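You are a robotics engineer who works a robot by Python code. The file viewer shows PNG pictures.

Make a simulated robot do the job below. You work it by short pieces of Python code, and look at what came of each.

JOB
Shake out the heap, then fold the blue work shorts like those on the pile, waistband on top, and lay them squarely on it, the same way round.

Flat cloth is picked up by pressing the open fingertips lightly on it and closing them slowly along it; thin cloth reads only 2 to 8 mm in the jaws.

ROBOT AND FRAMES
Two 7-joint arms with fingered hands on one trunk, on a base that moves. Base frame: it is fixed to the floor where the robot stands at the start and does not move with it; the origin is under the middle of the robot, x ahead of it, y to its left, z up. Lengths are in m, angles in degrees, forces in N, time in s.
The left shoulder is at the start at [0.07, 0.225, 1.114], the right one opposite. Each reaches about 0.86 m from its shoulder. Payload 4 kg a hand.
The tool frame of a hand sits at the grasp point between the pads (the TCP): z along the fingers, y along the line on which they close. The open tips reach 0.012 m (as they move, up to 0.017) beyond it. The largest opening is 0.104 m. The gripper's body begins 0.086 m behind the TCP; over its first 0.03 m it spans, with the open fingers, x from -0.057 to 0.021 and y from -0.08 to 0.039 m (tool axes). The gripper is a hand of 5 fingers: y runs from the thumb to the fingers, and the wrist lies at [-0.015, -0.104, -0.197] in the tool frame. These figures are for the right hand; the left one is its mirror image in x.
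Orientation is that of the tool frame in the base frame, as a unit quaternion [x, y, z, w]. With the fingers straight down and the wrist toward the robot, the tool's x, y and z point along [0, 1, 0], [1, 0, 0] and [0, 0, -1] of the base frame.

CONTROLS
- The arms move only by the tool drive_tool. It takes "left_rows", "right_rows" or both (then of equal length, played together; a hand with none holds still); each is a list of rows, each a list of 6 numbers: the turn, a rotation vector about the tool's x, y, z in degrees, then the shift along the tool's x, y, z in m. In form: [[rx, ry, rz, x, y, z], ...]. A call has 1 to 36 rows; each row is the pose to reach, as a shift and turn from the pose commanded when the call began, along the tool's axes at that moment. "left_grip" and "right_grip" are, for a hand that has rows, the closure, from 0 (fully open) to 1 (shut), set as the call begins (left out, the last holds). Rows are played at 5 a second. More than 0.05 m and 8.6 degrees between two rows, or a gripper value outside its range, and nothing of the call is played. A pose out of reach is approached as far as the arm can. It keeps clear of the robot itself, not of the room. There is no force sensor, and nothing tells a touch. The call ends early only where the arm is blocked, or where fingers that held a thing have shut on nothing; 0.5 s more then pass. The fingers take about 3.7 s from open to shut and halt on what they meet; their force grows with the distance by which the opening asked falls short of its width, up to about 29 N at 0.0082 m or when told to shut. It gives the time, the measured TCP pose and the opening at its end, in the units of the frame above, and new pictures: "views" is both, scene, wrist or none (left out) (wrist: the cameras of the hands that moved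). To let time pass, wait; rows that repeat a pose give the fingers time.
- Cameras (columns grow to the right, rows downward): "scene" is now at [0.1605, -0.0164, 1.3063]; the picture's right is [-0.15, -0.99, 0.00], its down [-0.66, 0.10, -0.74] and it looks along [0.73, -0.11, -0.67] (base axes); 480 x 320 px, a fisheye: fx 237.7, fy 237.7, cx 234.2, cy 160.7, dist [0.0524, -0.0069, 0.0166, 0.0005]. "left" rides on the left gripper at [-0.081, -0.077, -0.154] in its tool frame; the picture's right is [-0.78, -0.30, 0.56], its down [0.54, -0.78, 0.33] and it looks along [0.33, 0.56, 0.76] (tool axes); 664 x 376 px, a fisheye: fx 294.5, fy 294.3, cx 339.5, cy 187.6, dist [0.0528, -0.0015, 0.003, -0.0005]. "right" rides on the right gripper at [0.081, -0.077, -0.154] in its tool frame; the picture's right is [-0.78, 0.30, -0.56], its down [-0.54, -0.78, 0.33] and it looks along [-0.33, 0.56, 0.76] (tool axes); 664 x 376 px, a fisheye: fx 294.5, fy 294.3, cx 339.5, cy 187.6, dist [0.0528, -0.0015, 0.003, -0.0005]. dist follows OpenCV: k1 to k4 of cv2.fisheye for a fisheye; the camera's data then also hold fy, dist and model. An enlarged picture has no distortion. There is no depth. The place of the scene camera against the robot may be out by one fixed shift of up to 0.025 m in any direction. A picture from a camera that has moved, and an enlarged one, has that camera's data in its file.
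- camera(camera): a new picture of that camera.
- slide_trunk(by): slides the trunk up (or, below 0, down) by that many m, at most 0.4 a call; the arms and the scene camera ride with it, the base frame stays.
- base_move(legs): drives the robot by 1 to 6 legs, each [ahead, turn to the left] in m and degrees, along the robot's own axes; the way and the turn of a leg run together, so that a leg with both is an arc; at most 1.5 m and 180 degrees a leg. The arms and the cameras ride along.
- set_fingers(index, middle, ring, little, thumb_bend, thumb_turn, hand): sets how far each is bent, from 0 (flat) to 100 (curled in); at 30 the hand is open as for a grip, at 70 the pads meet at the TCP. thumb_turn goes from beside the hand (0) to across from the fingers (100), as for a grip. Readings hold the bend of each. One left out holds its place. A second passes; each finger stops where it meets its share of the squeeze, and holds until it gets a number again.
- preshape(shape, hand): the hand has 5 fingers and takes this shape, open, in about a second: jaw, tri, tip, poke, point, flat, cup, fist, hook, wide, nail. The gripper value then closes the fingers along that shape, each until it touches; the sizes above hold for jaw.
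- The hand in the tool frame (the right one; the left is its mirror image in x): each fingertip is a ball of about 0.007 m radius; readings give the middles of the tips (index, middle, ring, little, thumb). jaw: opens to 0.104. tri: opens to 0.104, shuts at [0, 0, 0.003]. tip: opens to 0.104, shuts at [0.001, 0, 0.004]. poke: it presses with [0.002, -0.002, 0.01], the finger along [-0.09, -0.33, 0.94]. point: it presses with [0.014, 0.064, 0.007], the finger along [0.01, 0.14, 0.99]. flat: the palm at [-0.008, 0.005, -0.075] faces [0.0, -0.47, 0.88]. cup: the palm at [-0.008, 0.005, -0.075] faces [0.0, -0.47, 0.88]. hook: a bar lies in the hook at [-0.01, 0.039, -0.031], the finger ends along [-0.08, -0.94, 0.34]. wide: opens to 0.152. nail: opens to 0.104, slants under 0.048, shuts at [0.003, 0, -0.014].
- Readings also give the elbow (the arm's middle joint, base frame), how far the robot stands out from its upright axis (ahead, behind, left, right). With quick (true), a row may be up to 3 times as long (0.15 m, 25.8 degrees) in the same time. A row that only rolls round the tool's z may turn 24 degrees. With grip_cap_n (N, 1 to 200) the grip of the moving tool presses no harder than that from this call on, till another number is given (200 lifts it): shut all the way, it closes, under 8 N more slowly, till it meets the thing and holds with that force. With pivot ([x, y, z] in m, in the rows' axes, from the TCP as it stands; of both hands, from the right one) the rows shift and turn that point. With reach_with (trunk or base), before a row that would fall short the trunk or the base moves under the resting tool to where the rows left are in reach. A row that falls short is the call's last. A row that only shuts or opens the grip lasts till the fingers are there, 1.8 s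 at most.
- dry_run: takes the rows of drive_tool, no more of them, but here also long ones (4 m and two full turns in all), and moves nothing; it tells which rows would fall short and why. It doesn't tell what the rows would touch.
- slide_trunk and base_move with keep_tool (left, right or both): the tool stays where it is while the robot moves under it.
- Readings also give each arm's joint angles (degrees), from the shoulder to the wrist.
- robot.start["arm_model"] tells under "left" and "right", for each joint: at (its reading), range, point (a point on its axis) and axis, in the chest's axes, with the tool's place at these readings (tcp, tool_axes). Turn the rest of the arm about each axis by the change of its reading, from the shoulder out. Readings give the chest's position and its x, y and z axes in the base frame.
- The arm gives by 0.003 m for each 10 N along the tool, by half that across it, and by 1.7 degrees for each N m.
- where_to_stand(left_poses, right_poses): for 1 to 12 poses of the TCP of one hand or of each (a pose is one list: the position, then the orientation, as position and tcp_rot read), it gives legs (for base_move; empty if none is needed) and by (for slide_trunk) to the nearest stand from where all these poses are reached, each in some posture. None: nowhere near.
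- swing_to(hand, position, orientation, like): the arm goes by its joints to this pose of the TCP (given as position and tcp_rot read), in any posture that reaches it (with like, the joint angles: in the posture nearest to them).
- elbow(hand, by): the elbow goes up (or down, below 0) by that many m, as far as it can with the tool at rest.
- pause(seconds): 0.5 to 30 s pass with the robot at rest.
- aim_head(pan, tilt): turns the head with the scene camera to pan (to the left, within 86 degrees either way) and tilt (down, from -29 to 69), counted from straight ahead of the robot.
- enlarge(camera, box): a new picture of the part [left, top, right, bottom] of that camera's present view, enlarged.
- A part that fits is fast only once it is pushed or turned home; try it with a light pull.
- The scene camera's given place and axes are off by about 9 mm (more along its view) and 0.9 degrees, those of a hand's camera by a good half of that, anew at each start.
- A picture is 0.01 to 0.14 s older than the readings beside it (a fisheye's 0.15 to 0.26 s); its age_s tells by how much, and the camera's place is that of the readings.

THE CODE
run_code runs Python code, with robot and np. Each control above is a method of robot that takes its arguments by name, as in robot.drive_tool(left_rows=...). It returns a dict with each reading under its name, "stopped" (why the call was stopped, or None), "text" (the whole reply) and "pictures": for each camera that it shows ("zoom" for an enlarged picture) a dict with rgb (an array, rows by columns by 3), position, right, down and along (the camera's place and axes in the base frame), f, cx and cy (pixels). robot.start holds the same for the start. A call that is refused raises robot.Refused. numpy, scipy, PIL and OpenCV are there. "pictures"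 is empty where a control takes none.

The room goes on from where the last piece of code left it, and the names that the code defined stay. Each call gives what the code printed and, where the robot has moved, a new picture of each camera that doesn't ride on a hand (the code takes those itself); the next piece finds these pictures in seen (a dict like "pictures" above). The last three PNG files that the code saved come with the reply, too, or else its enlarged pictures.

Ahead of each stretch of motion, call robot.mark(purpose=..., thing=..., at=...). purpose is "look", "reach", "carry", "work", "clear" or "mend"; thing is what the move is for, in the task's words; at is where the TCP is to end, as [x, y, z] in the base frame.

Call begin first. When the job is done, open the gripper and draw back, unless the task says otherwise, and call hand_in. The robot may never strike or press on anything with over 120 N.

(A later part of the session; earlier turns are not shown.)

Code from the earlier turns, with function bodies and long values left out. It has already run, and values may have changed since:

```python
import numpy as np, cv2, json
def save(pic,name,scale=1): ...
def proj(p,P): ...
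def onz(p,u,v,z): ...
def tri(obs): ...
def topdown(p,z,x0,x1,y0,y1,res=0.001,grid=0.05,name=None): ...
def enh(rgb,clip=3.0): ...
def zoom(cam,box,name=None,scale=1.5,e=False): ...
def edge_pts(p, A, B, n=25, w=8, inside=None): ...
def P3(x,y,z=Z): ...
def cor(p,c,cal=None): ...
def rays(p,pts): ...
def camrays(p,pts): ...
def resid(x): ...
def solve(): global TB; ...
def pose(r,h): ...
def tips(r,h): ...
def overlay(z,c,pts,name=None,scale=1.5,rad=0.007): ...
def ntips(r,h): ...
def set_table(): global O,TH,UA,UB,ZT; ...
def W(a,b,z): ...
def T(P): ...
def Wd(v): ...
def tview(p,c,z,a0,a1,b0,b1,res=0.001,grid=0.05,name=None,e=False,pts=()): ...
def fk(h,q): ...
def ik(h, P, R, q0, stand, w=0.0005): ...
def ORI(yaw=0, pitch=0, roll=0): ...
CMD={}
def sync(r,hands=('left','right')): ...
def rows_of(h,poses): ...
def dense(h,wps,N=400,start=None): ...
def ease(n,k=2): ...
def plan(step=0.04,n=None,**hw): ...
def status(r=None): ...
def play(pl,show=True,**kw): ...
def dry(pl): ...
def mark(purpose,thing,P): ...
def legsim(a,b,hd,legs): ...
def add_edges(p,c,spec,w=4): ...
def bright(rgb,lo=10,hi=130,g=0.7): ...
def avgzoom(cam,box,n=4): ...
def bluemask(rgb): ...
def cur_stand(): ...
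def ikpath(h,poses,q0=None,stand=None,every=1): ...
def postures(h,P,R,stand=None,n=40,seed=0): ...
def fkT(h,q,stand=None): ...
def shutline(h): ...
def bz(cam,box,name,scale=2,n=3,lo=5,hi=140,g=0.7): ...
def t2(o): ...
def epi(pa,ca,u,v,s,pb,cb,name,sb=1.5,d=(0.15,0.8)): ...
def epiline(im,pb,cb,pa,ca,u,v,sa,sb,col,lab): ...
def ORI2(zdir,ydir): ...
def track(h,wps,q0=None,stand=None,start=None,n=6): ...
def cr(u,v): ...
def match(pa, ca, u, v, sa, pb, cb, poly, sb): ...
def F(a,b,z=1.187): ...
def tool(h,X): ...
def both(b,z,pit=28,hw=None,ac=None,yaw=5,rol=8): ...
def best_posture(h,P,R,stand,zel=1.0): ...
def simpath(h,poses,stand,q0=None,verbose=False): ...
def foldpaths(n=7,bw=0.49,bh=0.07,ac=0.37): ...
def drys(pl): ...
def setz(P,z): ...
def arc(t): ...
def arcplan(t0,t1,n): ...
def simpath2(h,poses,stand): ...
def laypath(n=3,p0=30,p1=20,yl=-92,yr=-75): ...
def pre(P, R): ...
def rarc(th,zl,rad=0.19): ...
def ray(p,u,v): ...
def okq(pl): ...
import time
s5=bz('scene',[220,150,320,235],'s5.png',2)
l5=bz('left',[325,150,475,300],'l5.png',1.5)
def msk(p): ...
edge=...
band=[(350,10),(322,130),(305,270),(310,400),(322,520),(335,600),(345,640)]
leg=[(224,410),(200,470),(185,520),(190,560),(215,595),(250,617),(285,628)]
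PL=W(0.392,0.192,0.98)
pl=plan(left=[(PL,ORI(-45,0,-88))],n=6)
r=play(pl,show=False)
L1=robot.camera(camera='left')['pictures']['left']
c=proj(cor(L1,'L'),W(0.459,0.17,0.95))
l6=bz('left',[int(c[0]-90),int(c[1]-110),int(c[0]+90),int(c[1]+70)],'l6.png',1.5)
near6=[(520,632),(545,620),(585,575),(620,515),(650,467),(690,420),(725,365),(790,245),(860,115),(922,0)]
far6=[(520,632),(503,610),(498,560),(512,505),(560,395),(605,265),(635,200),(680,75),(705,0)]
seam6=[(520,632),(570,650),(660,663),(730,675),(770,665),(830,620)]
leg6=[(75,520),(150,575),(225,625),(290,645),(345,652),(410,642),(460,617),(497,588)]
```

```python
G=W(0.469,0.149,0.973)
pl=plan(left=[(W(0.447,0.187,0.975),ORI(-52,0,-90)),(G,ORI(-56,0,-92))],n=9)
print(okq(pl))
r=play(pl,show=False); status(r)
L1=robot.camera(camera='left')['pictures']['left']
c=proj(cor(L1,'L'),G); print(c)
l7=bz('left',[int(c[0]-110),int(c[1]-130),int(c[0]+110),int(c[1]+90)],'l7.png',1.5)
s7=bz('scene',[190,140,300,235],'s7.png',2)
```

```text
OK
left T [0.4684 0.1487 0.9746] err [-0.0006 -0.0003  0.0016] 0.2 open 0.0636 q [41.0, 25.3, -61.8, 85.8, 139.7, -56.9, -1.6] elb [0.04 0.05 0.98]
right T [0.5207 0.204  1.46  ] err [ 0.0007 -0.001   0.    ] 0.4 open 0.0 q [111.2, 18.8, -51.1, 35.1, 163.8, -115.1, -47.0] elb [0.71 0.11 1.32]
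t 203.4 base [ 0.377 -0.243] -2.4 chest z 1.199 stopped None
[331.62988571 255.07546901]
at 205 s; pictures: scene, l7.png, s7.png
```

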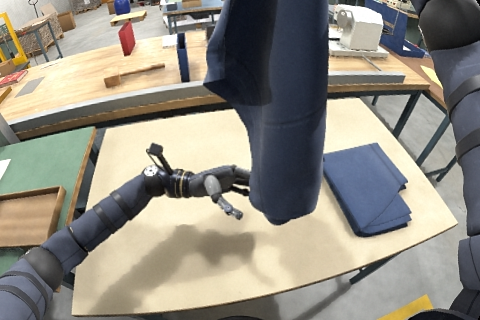

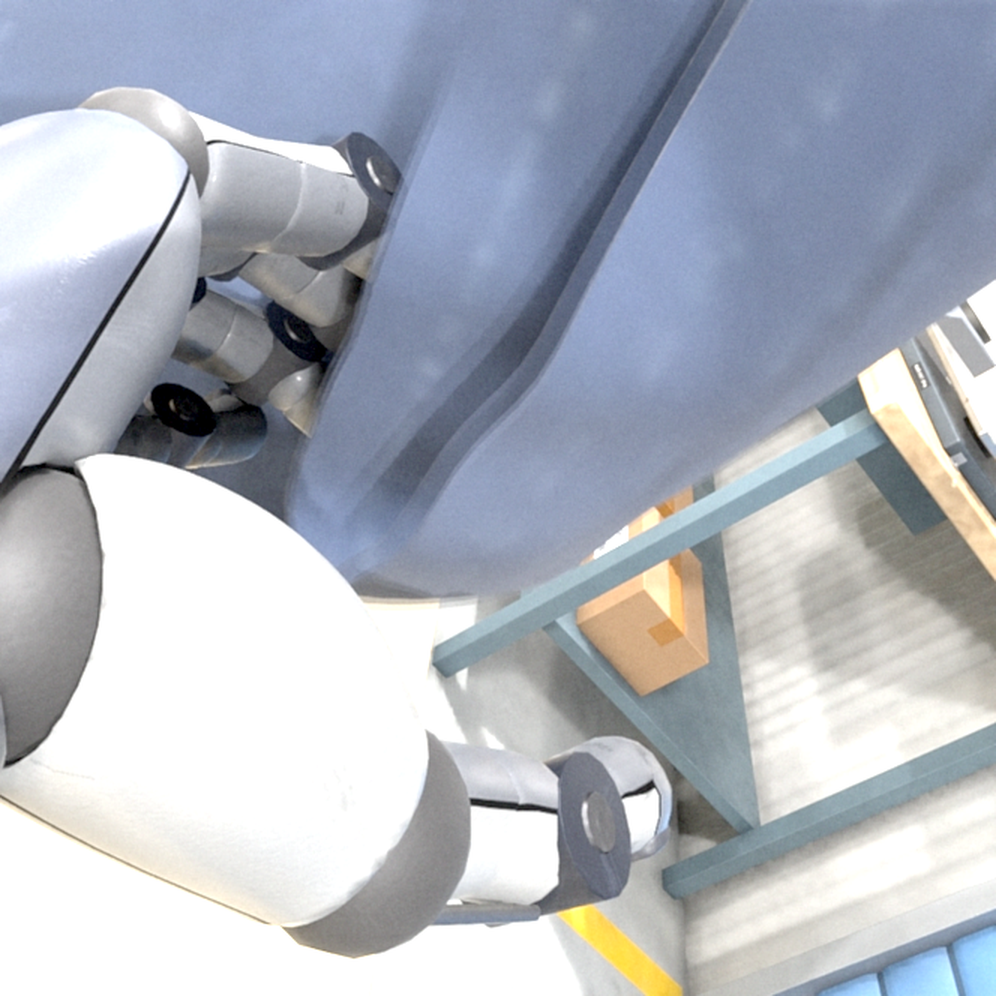

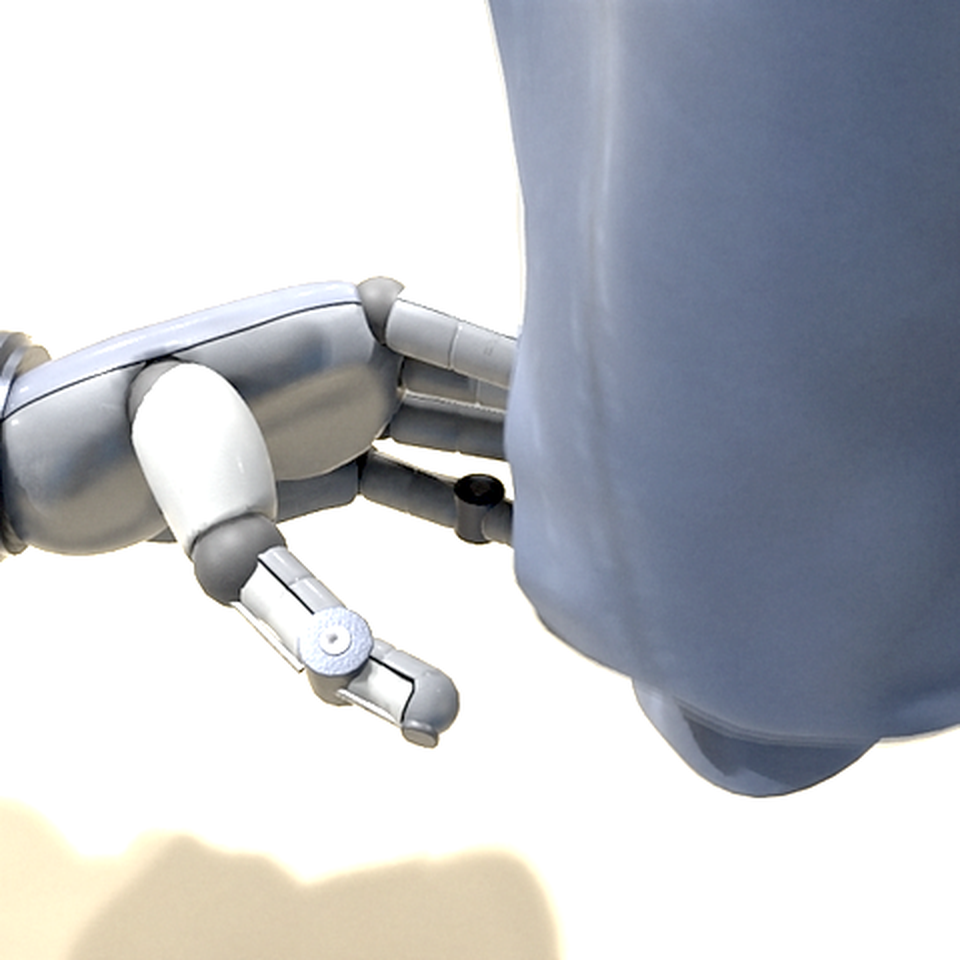

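```python
time.sleep(3)
l7=bz('left',[int(c[0]-110),int(c[1]-130),int(c[0]+110),int(c[1]+90)],'l7.png',1.5)
s7=bz('scene',[190,140,300,235],'s7.png',2)
```

```text
at 209 s; pictures: l7.png, s7.png
```

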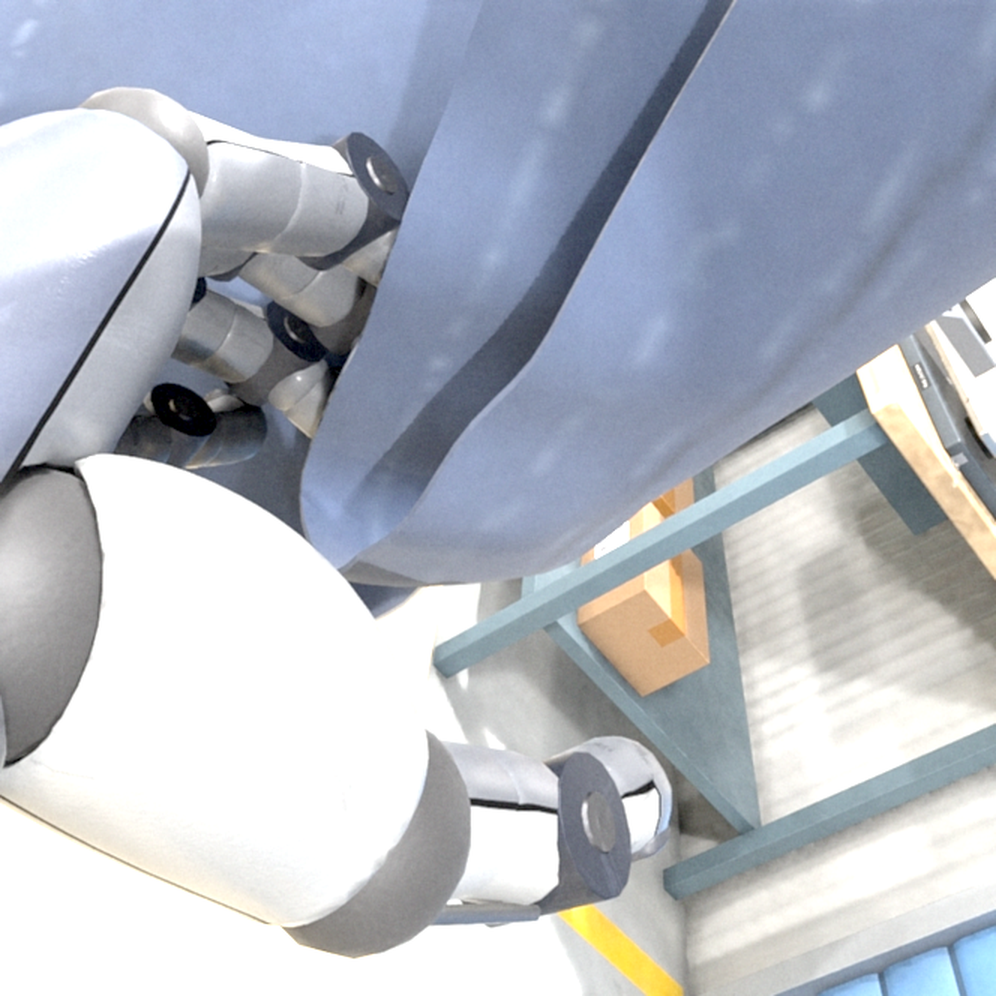

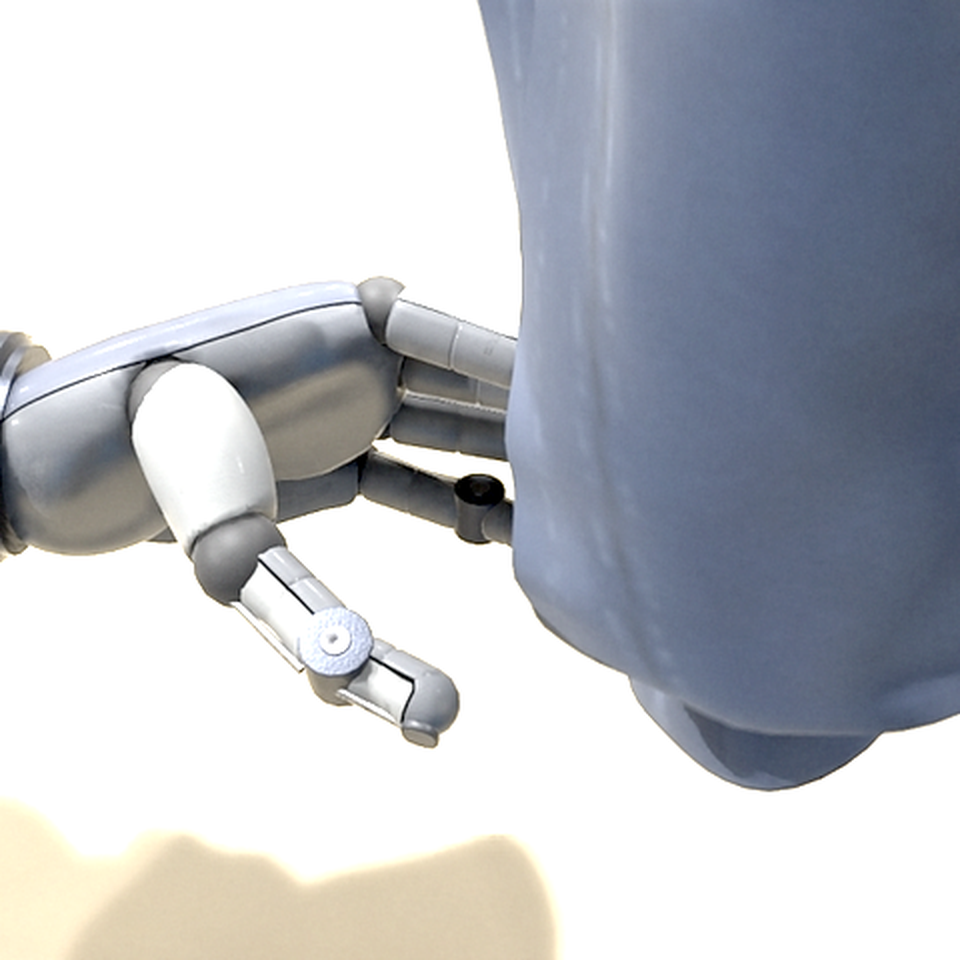

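```python
edge=[(500,100),(521,230),(523,310),(506,420),(505,450),(514,480),(513,560),(530,600),(560,638),(630,675),(700,712),(780,732),(880,735)]
band=[(612,20),(598,200),(598,380),(610,500),(630,600),(665,680)]
leg=[(630,678),(660,735),(720,778),(770,791),(830,775),(880,737)]
for nm,pts_,poly in (('near',[(338,570),(400,528),(470,425),(535,355),(600,225)],edge),('seam',[(420,587),(520,577),(580,555)],edge),('leg',[(375,617),(415,592)],leg),('band',[(760,370),(850,265),(960,160)],band)):
    for (u,v) in pts_:
        print(nm,end=' '); X=match(l7,'L',u,v,1.5,s7,'S',poly,2); print('     tool',np.round(tool('left',X),3))
```

```text
near (338, 570) [0.475 0.158 0.943] 0.0 (544, 618)
     tool [ 0.031  0.01  -0.005]
near (400, 528) [0.468 0.162 0.962] 0.0 (515, 566)
     tool [ 0.012  0.007 -0.012]
near (470, 425) [0.469 0.17  0.982] 0.0001 (514, 488)
     tool [-0.008  0.012 -0.018]
near (535, 355) [0.467 0.175 0.998] 0.0001 (506, 431)
     tool [-0.024  0.014 -0.022]
near (600, 225) [0.471 0.185 1.016] 0.0001 (517, 348)
     tool [-0.043  0.023 -0.027]
seam (420, 587) [0.475 0.147 0.952] 0.0 (560, 638)
     tool [0.023 0.005 0.004]
seam (520, 577) [0.468 0.143 0.971] 0.0 (539, 612)
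     tool [ 0.004 -0.003  0.004]
seam (580, 555) [0.514 0.111 0.958] 0.0 (766, 729)
     tool [0.018 0.017 0.056]
leg (375, 617) [0.514 0.123 0.912] 0.0 (729, 780)
     tool [0.064 0.023 0.045]
leg (415, 592) [0.493 0.136 0.938] 0.0 (638, 694)
     tool [0.037 0.013 0.023]
band (760, 370) [0.482 0.146 1.02 ] 0.0001 (607, 467)
     tool [-0.045  0.01   0.011]
band (850, 265) [0.48  0.154 1.04 ] 0.0002 (598, 380)
     tool [-0.065  0.013  0.004]
band (960, 160) [0.48  0.16  1.061] 0.0001 (598, 293)
     tool [-0.086  0.016  0.   ]
at 209 s; pictures: none, as the robot has not moved
```

```python
P0,R0_=CMD['left']
G2=P0+R0_.apply([0.002,0.008,0.005])
pl=plan(left=[(G2,R0_)],n=12)
r=play(pl,show=False,left_grip=1.0); status(r)
l8=bz('left',[int(c[0]-110),int(c[1]-130),int(c[0]+110),int(c[1]+90)],'l8.png',1.5)
s8=bz('scene',[190,140,300,235],'s8.png',2)
```

```text
left T [0.4774 0.1499 0.9728] err [-0.0011  0.0007  0.0016] 0.2 open 0.0 q [41.2, 23.9, -62.0, 84.6, 139.2, -56.6, -1.6] elb [0.04 0.05 0.97]
right T [0.5208 0.204  1.4599] err [ 0.0008 -0.001  -0.0001] 0.4 open 0.0 q [111.2, 18.8, -51.1, 35.1, 163.8, -115.1, -47.0] elb [0.71 0.11 1.32]
t 215.5 base [ 0.377 -0.243] -2.4 chest z 1.199 stopped None
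at 216 s; pictures: scene, l8.png, s8.png
```

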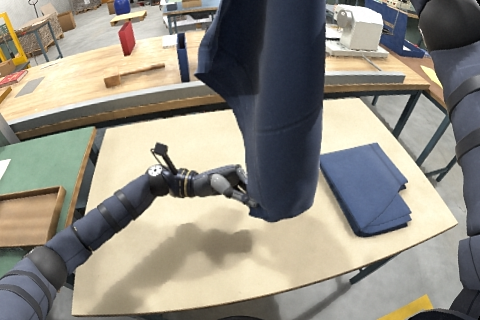

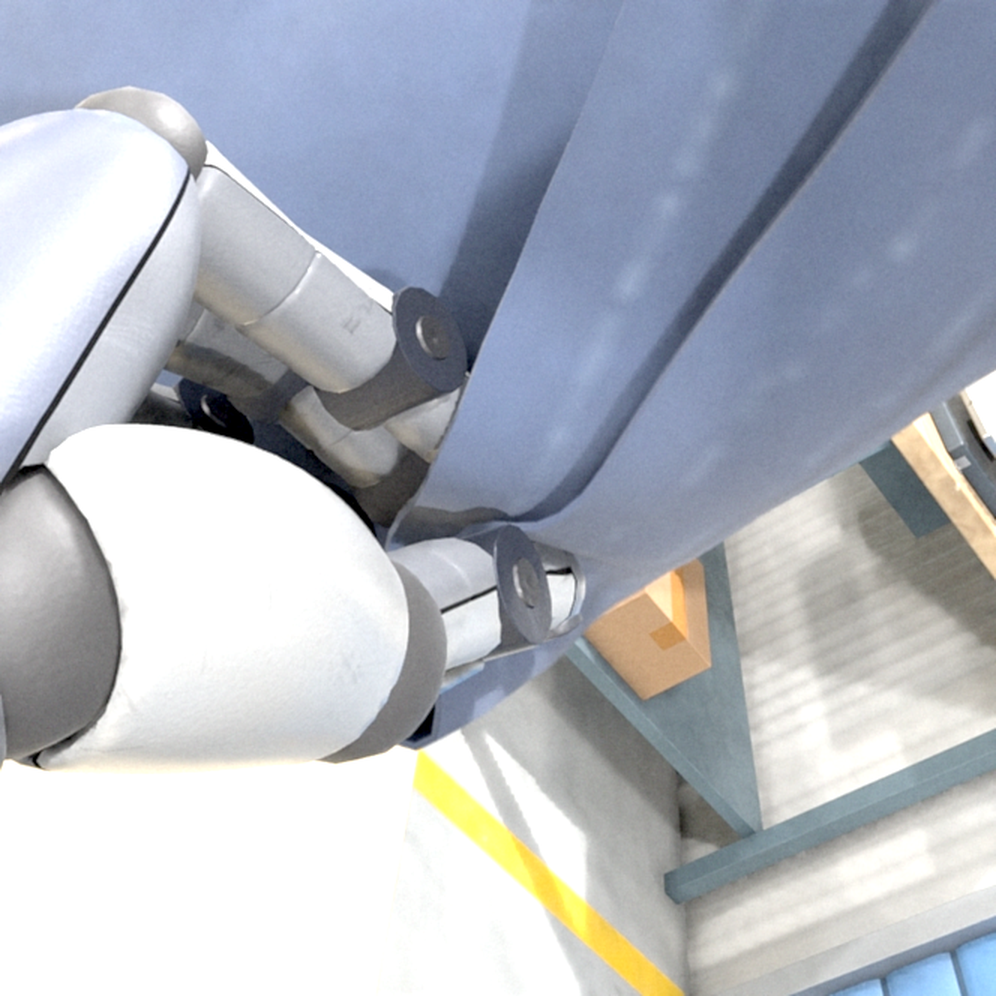

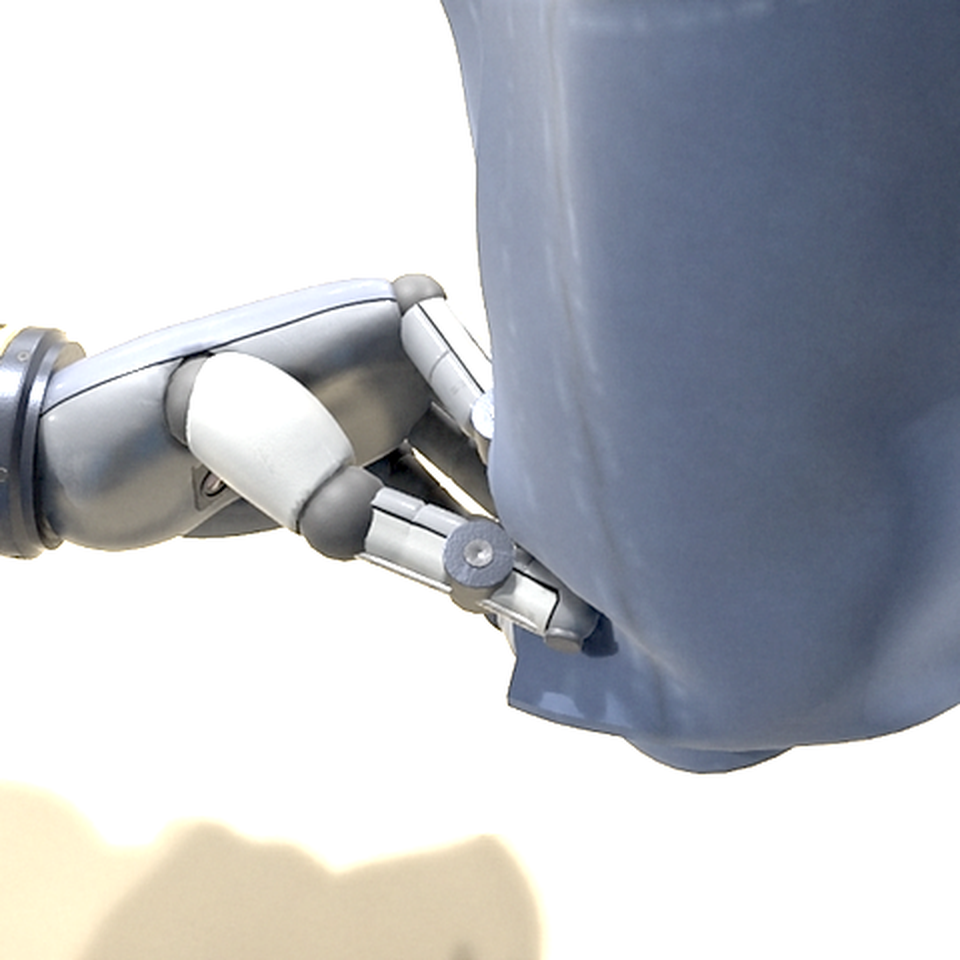

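```python
Lw=[(W(0.39,0.18,1.07),ORI(-38,3,-75)),(W(0.32,0.24,1.22),ORI(-22,14,-48)),(W(0.32,0.29,1.38),ORI(-12,27,-22)),(W(0.36,0.31,1.49),ORI(-10,35,-5))]
Rw=[(W(0.56,0.23,1.44),ORI(105,35,0)),(W(0.61,0.26,1.38),ORI(75,25,5)),(W(0.61,0.29,1.28),ORI(45,15,22)),(W(0.55,0.30,1.17),ORI(20,8,45))]
pl=plan(left=Lw,right=Rw,n=24)
print(okq(pl))
for k in pl: print(k,type(pl[k]))
if okq(pl)=='OK':
    mark('carry','waist corner of the blue work shorts',Lw[-1][0])
    r=play(pl,show=False); status(r)
    S0=robot.camera(camera='scene')['pictures']['scene']; L0=robot.camera(camera='left')['pictures']['left']; R0=robot.camera(camera='right')['pictures']['right']
    save(S0,'s0.png',2); save(L0,'l0.png',1.5); save(R0,'r0.png',1.5)
```

```text
OK
left <class 'list'>
right <class 'list'>
left T [0.3585 0.3093 1.4914] err [-0.0015 -0.0007  0.0014] 0.2 open 0.0 q [131.9, 24.0, -71.9, 84.1, 68.9, -82.5, 55.5] elb [0.05 0.07 1.41]
right T [0.5498 0.2998 1.1716] err [-0.0002 -0.0002  0.0016] 0.4 open 0.0 q [86.7, 61.1, -70.6, 99.1, 119.6, -50.8, 21.6] elb [ 0.89 -0.02  1.2 ]
t 221.5 base [ 0.377 -0.243] -2.4 chest z 1.1993 stopped None
at 222 s; pictures: scene, s0.png, l0.png, r0.png
```

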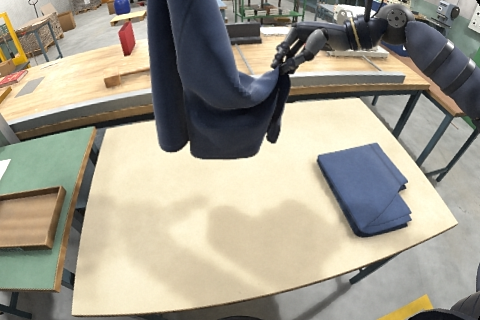

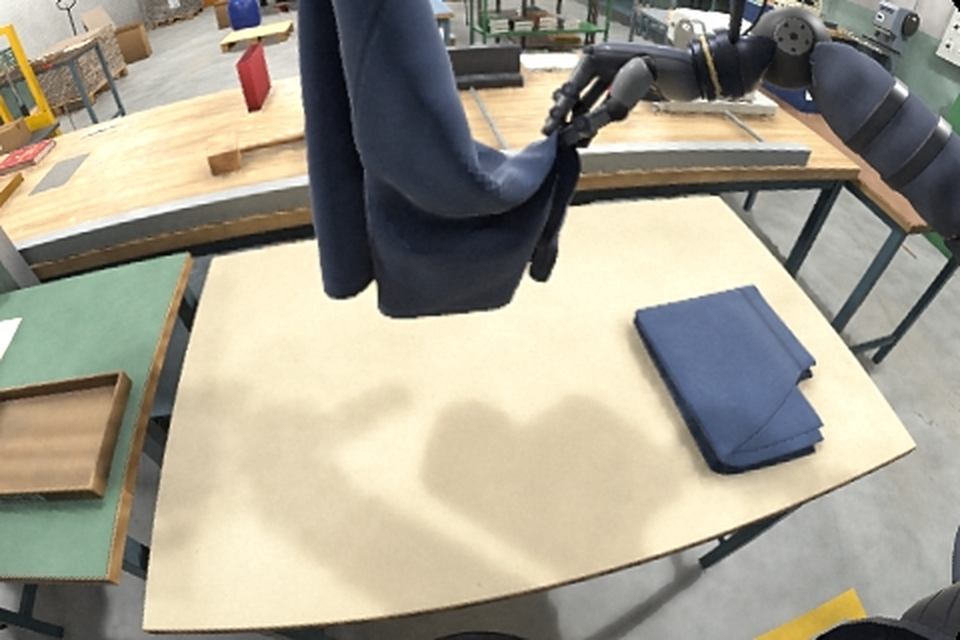

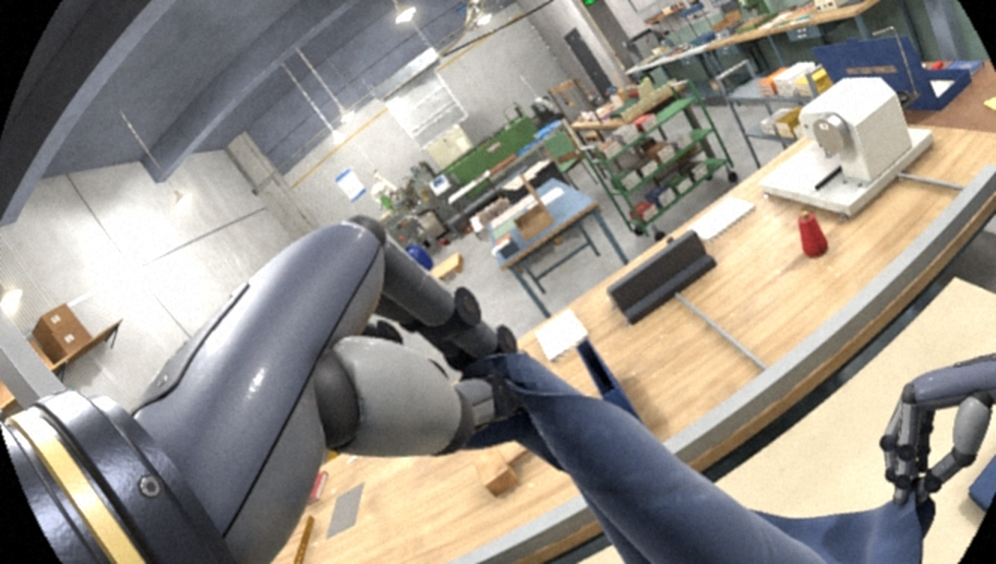

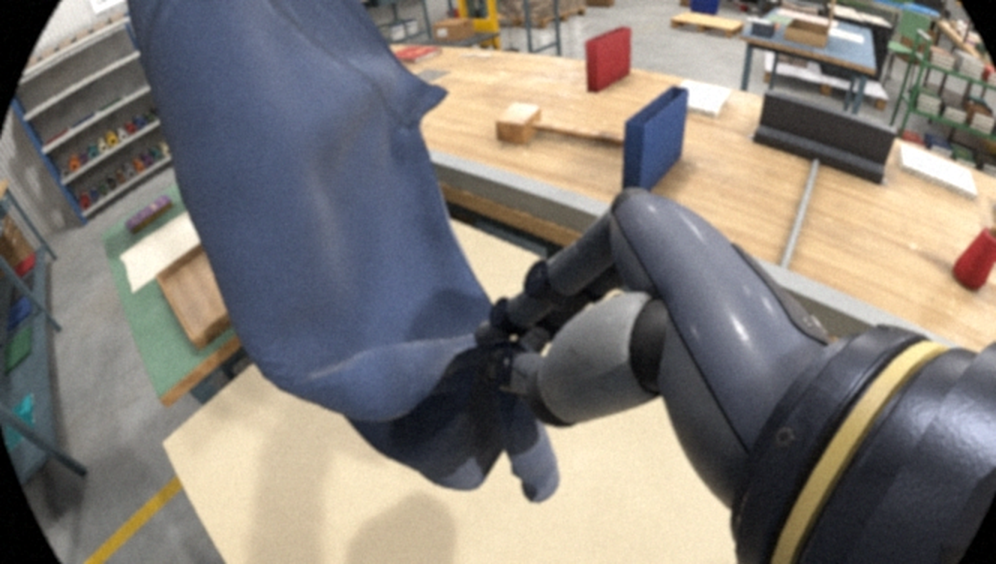

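```python
mark('clear','side seam of the blue work shorts',W(0.62,0.31,1.19))
pl=plan(right=[(W(0.52,0.30,1.135),ORI(15,6,50))],n=6)
r=play(pl,show=False,right_grip=0.45)
pl=plan(right=[(W(0.62,0.32,1.19),ORI(5,0,70))],n=6)
r=play(pl,show=False); status(r)
r=robot.aim_head(pan=-4,tilt=36)
time.sleep(3)
S0=robot.camera(camera='scene')['pictures']['scene']; L0=robot.camera(camera='left')['pictures']['left']; R0=robot.camera(camera='right')['pictures']['right']
save(S0,'s0.png',2); save(L0,'l0.png',1.5); save(R0,'r0.png',1.5)
```

```text
left T [0.3586 0.309  1.4911] err [-0.0014 -0.001   0.0011] 0.1 open 0.0 q [131.8, 24.1, -72.0, 84.3, 68.8, -82.4, 55.7] elb [0.04 0.07 1.41]
right T [0.6193 0.3196 1.1909] err [-0.0007 -0.0004  0.0009] 0.2 open 0.057 q [76.7, 68.4, -64.9, 93.4, 137.5, -45.5, 24.9] elb [ 0.91 -0.06  1.18]
t 225.1 base [ 0.377 -0.243] -2.4 chest z 1.1996 stopped None
at 230 s; pictures: scene, s0.png, l0.png, r0.png
```

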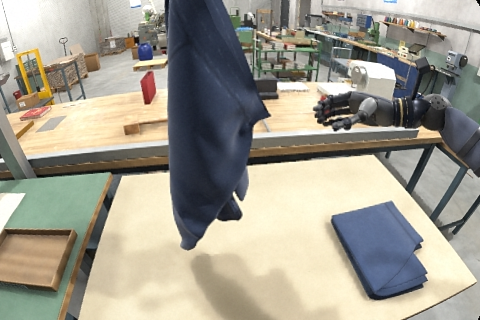

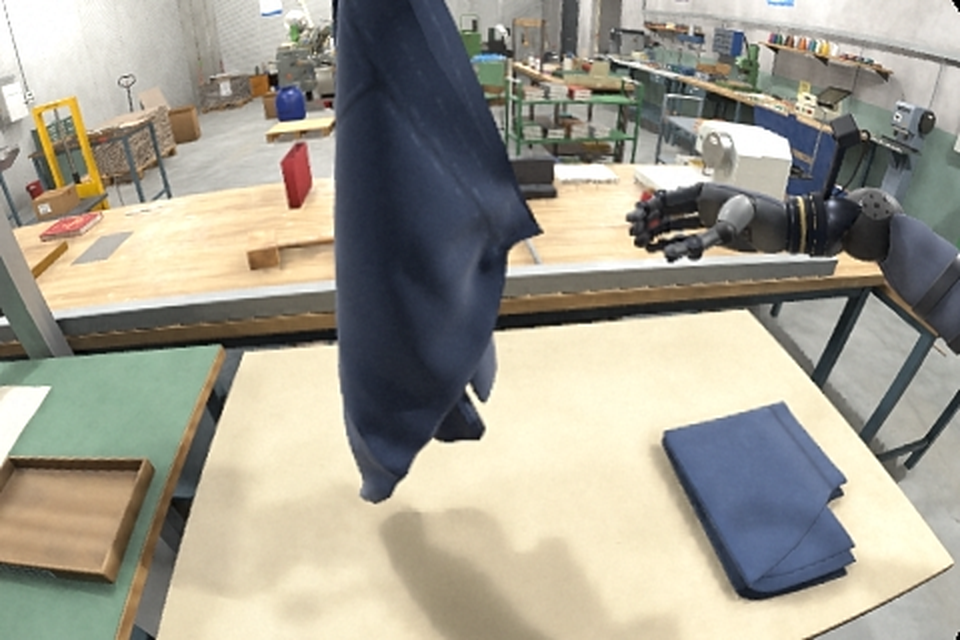

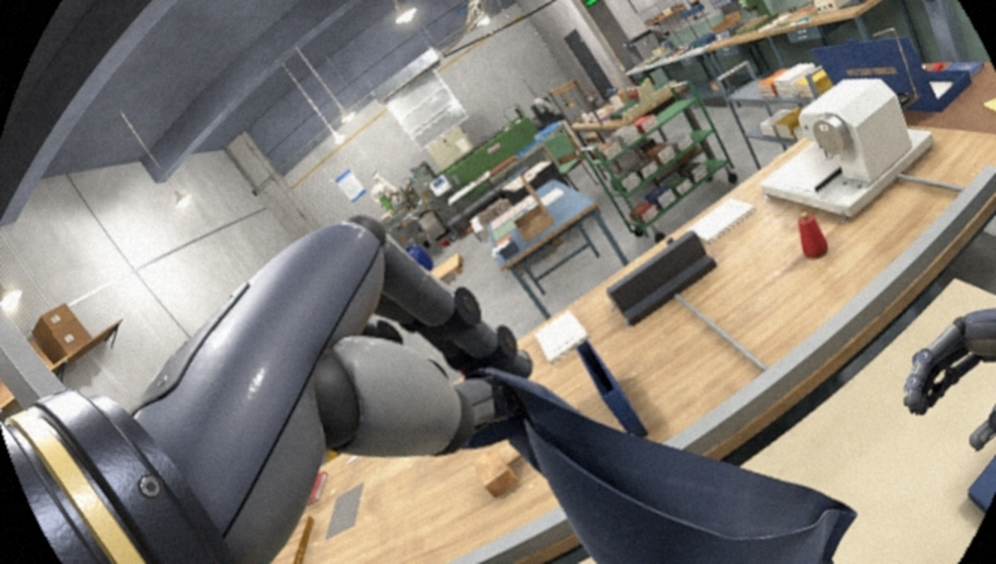

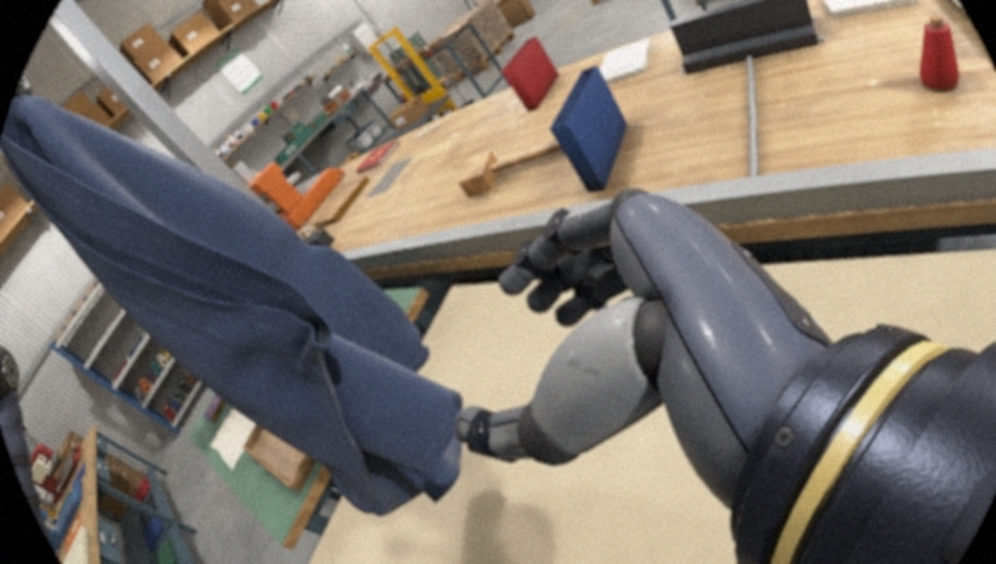

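```python
time.sleep(3)
s9=bz('scene',[220,75,290,145],'s9.png',2)
r9=bz('right',[165,175,265,275],'r9.png',1.5)
l9=bz('left',[490,290,580,376],'l9.png',1.5)
```

```text
at 235 s; pictures: s9.png, r9.png, l9.png
```

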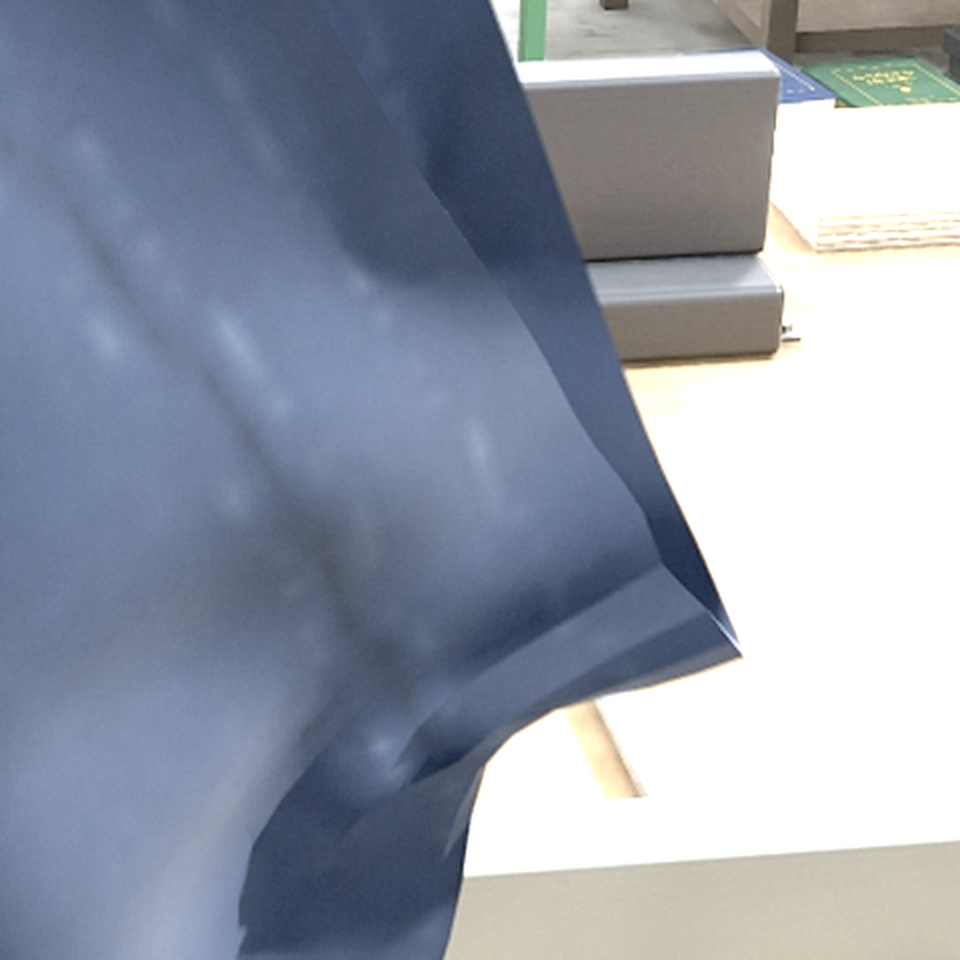

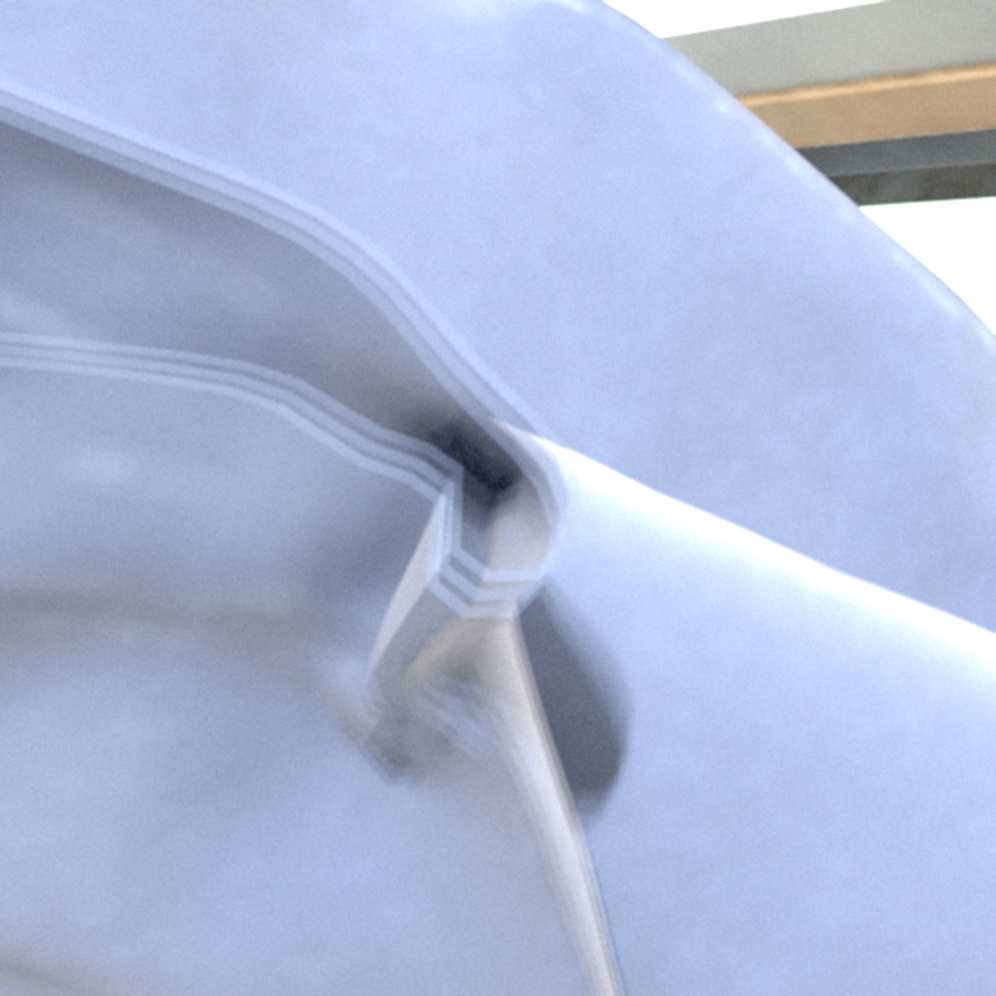

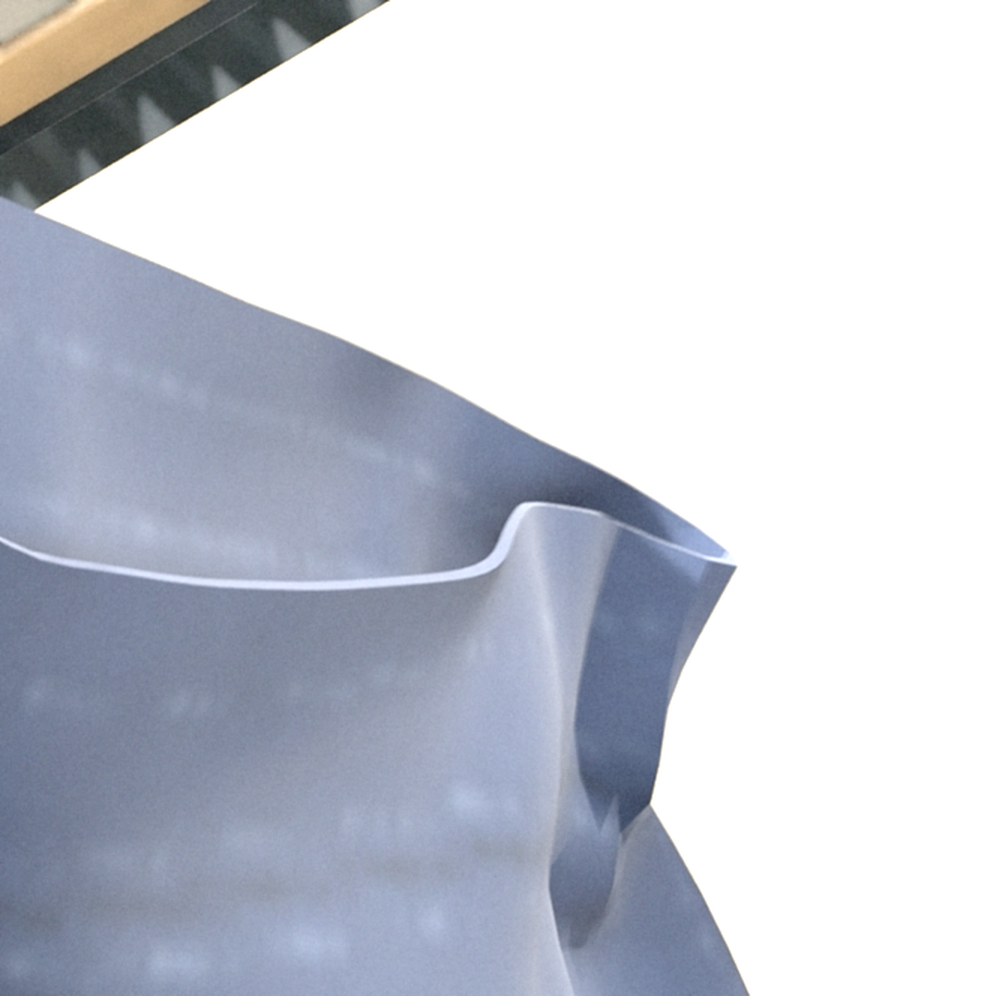

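```python
time.sleep(3.4)
s9=bz('scene',[220,75,290,145],'s9.png',2)
r9=bz('right',[165,175,265,275],'r9.png',1.5)
l9=bz('left',[490,290,580,376],'l9.png',1.5)
```

```text
at 238 s; pictures: s9.png, r9.png, l9.png
```

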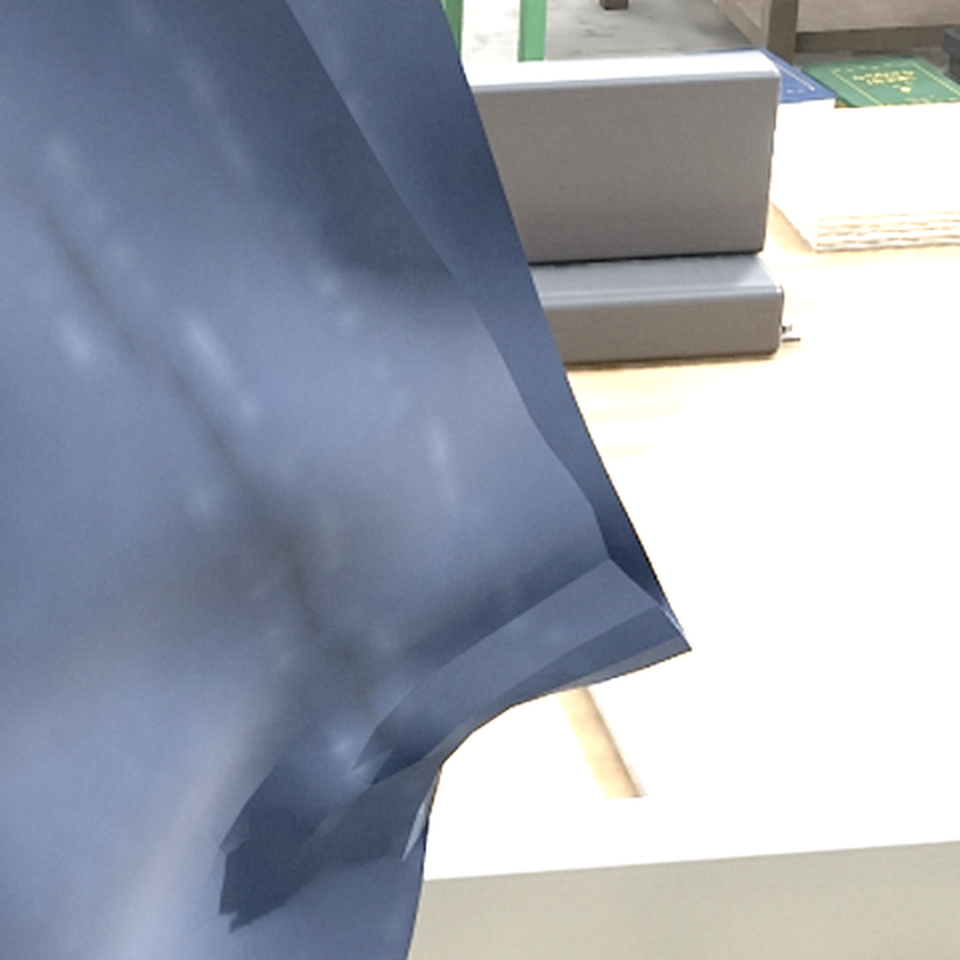

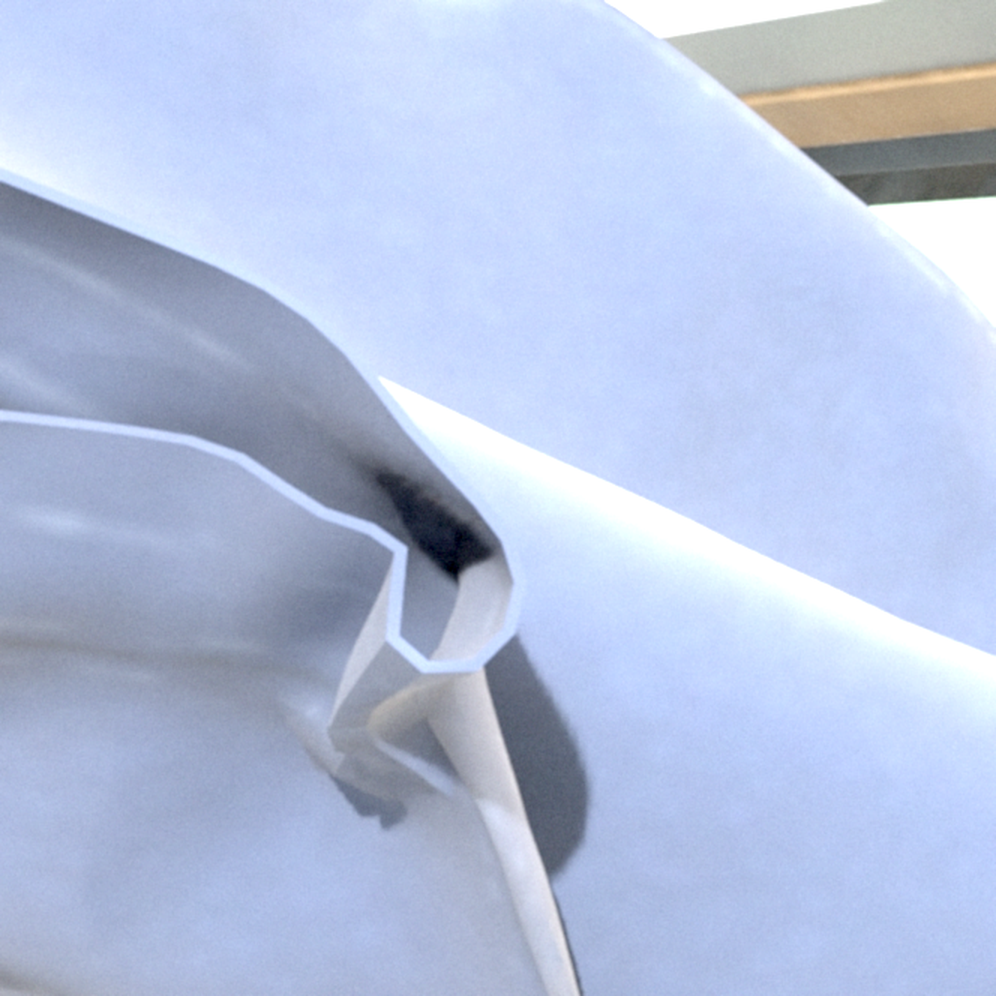

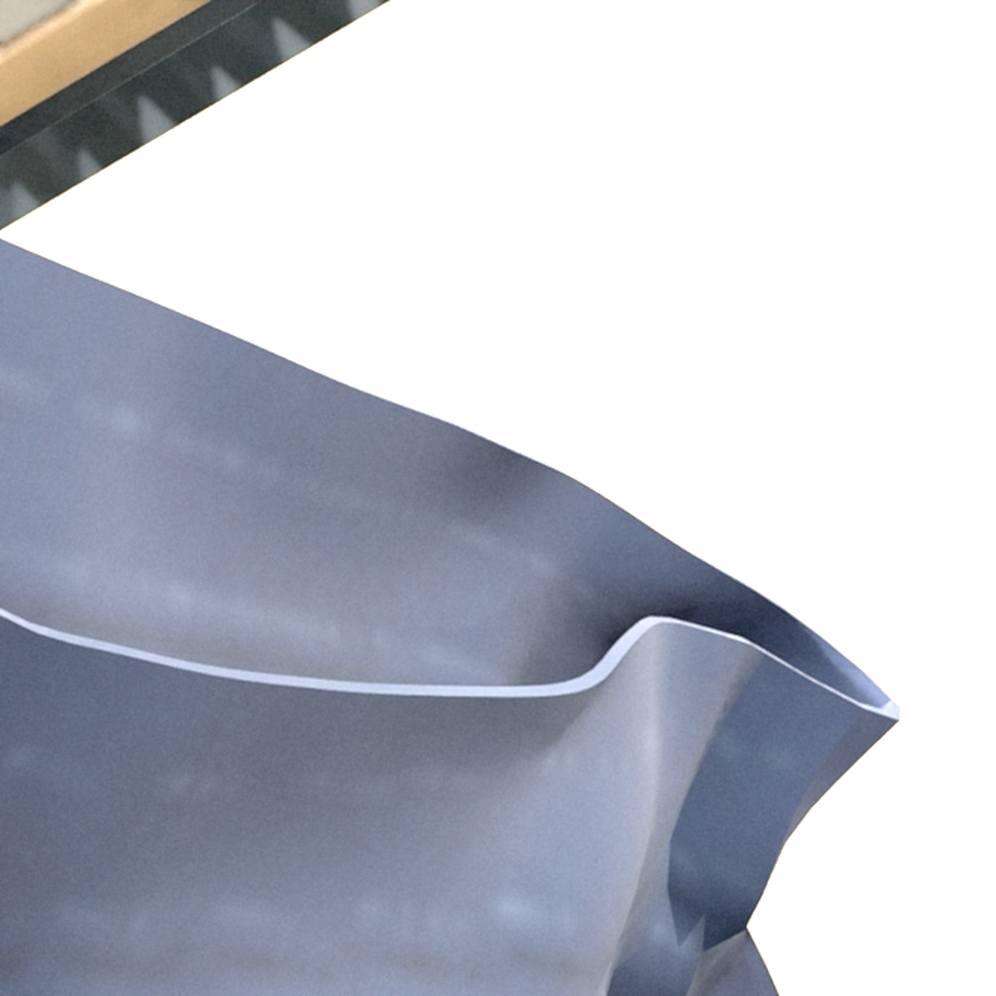

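```python
print('corner'); t2([(s9,'S',690,650,2),(r9,'R',478,668,1.5),(l9,'L',897,716,1.5)])
nearS=[(288,0),(400,195),(470,305),(530,415),(595,510),(610,558),(665,605),(690,650)]
farS=[(442,0),(500,175),(565,370),(640,545),(690,650)]
seamS=[(690,650),(600,683),(510,707),(470,735),(440,770),(428,830),(408,955)]
for nm,pts_,poly in (('near',[(428,668),(392,638),(402,550),(325,513),(240,458),(100,425),(5,415)],nearS),('far',[(513,625),(515,580),(480,515),(400,410),(305,315),(150,237),(5,175)],farS)):
    for (u,v) in pts_:
        print(nm,end=' '); X=match(r9,'R',u,v,1.5,s9,'S',poly,2)
seamL=[(897,716),(840,775),(790,835),(765,890),(747,930)]
for (u,v) in [(600,683),(510,707),(445,762)]:
    print('seam',end=' '); match(s9,'S',u,v,2,l9,'L',seamL,1.5)
print('dimple'); t2([(s9,'S',358,770,2),(r9,'R',332,735,1.5),(l9,'L',680,945,1.5)])
s10=zoom('scene',[220,75,290,145]); print((msk(s9)!=msk(s10)).sum())
```

```text
corner
[0.492 0.285 1.206] [0.0013, 0.0006, 0.0015]
near (428, 668) [0.492 0.283 1.209] 0.0 (682, 636)
near (392, 638) [0.489 0.284 1.214] 0.0 (665, 605)
near (402, 550) [0.484 0.293 1.216] 0.0001 (612, 560)
near (325, 513) [0.481 0.292 1.224] 0.0 (593, 507)
near (240, 458) [0.475 0.293 1.233] 0.0001 (550, 444)
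near (100, 425) [0.468 0.29  1.244] 0.0001 (507, 373)
near (5, 415) [0.464 0.287 1.251] 0.0001 (484, 332)
far (513, 625) [0.494 0.291 1.205] 0.0001 (683, 636)
far (515, 580) [0.493 0.295 1.208] 0.0001 (671, 610)
far (480, 515) [0.49  0.299 1.214] 0.0001 (645, 556)
far (400, 410) [0.485 0.304 1.226] 0.0002 (601, 454)
far (305, 315) [0.479 0.308 1.238] 0.0002 (561, 357)
far (150, 237) [0.473 0.307 1.253] 0.0 (525, 249)
far (5, 175) [0.468 0.306 1.267] 0.0 (492, 151)
seam (600, 683) [0.481 0.283 1.204] 0.0001 (850, 765)
seam (510, 707) [0.468 0.28  1.202] 0.0001 (793, 831)
seam (445, 762) [0.46  0.278 1.196] 0.0001 (763, 894)
dimple
[0.447 0.278 1.195] [0.0012, 0.0004, 0.0013]
503
at 238 s; pictures: 543_zoom.png
```

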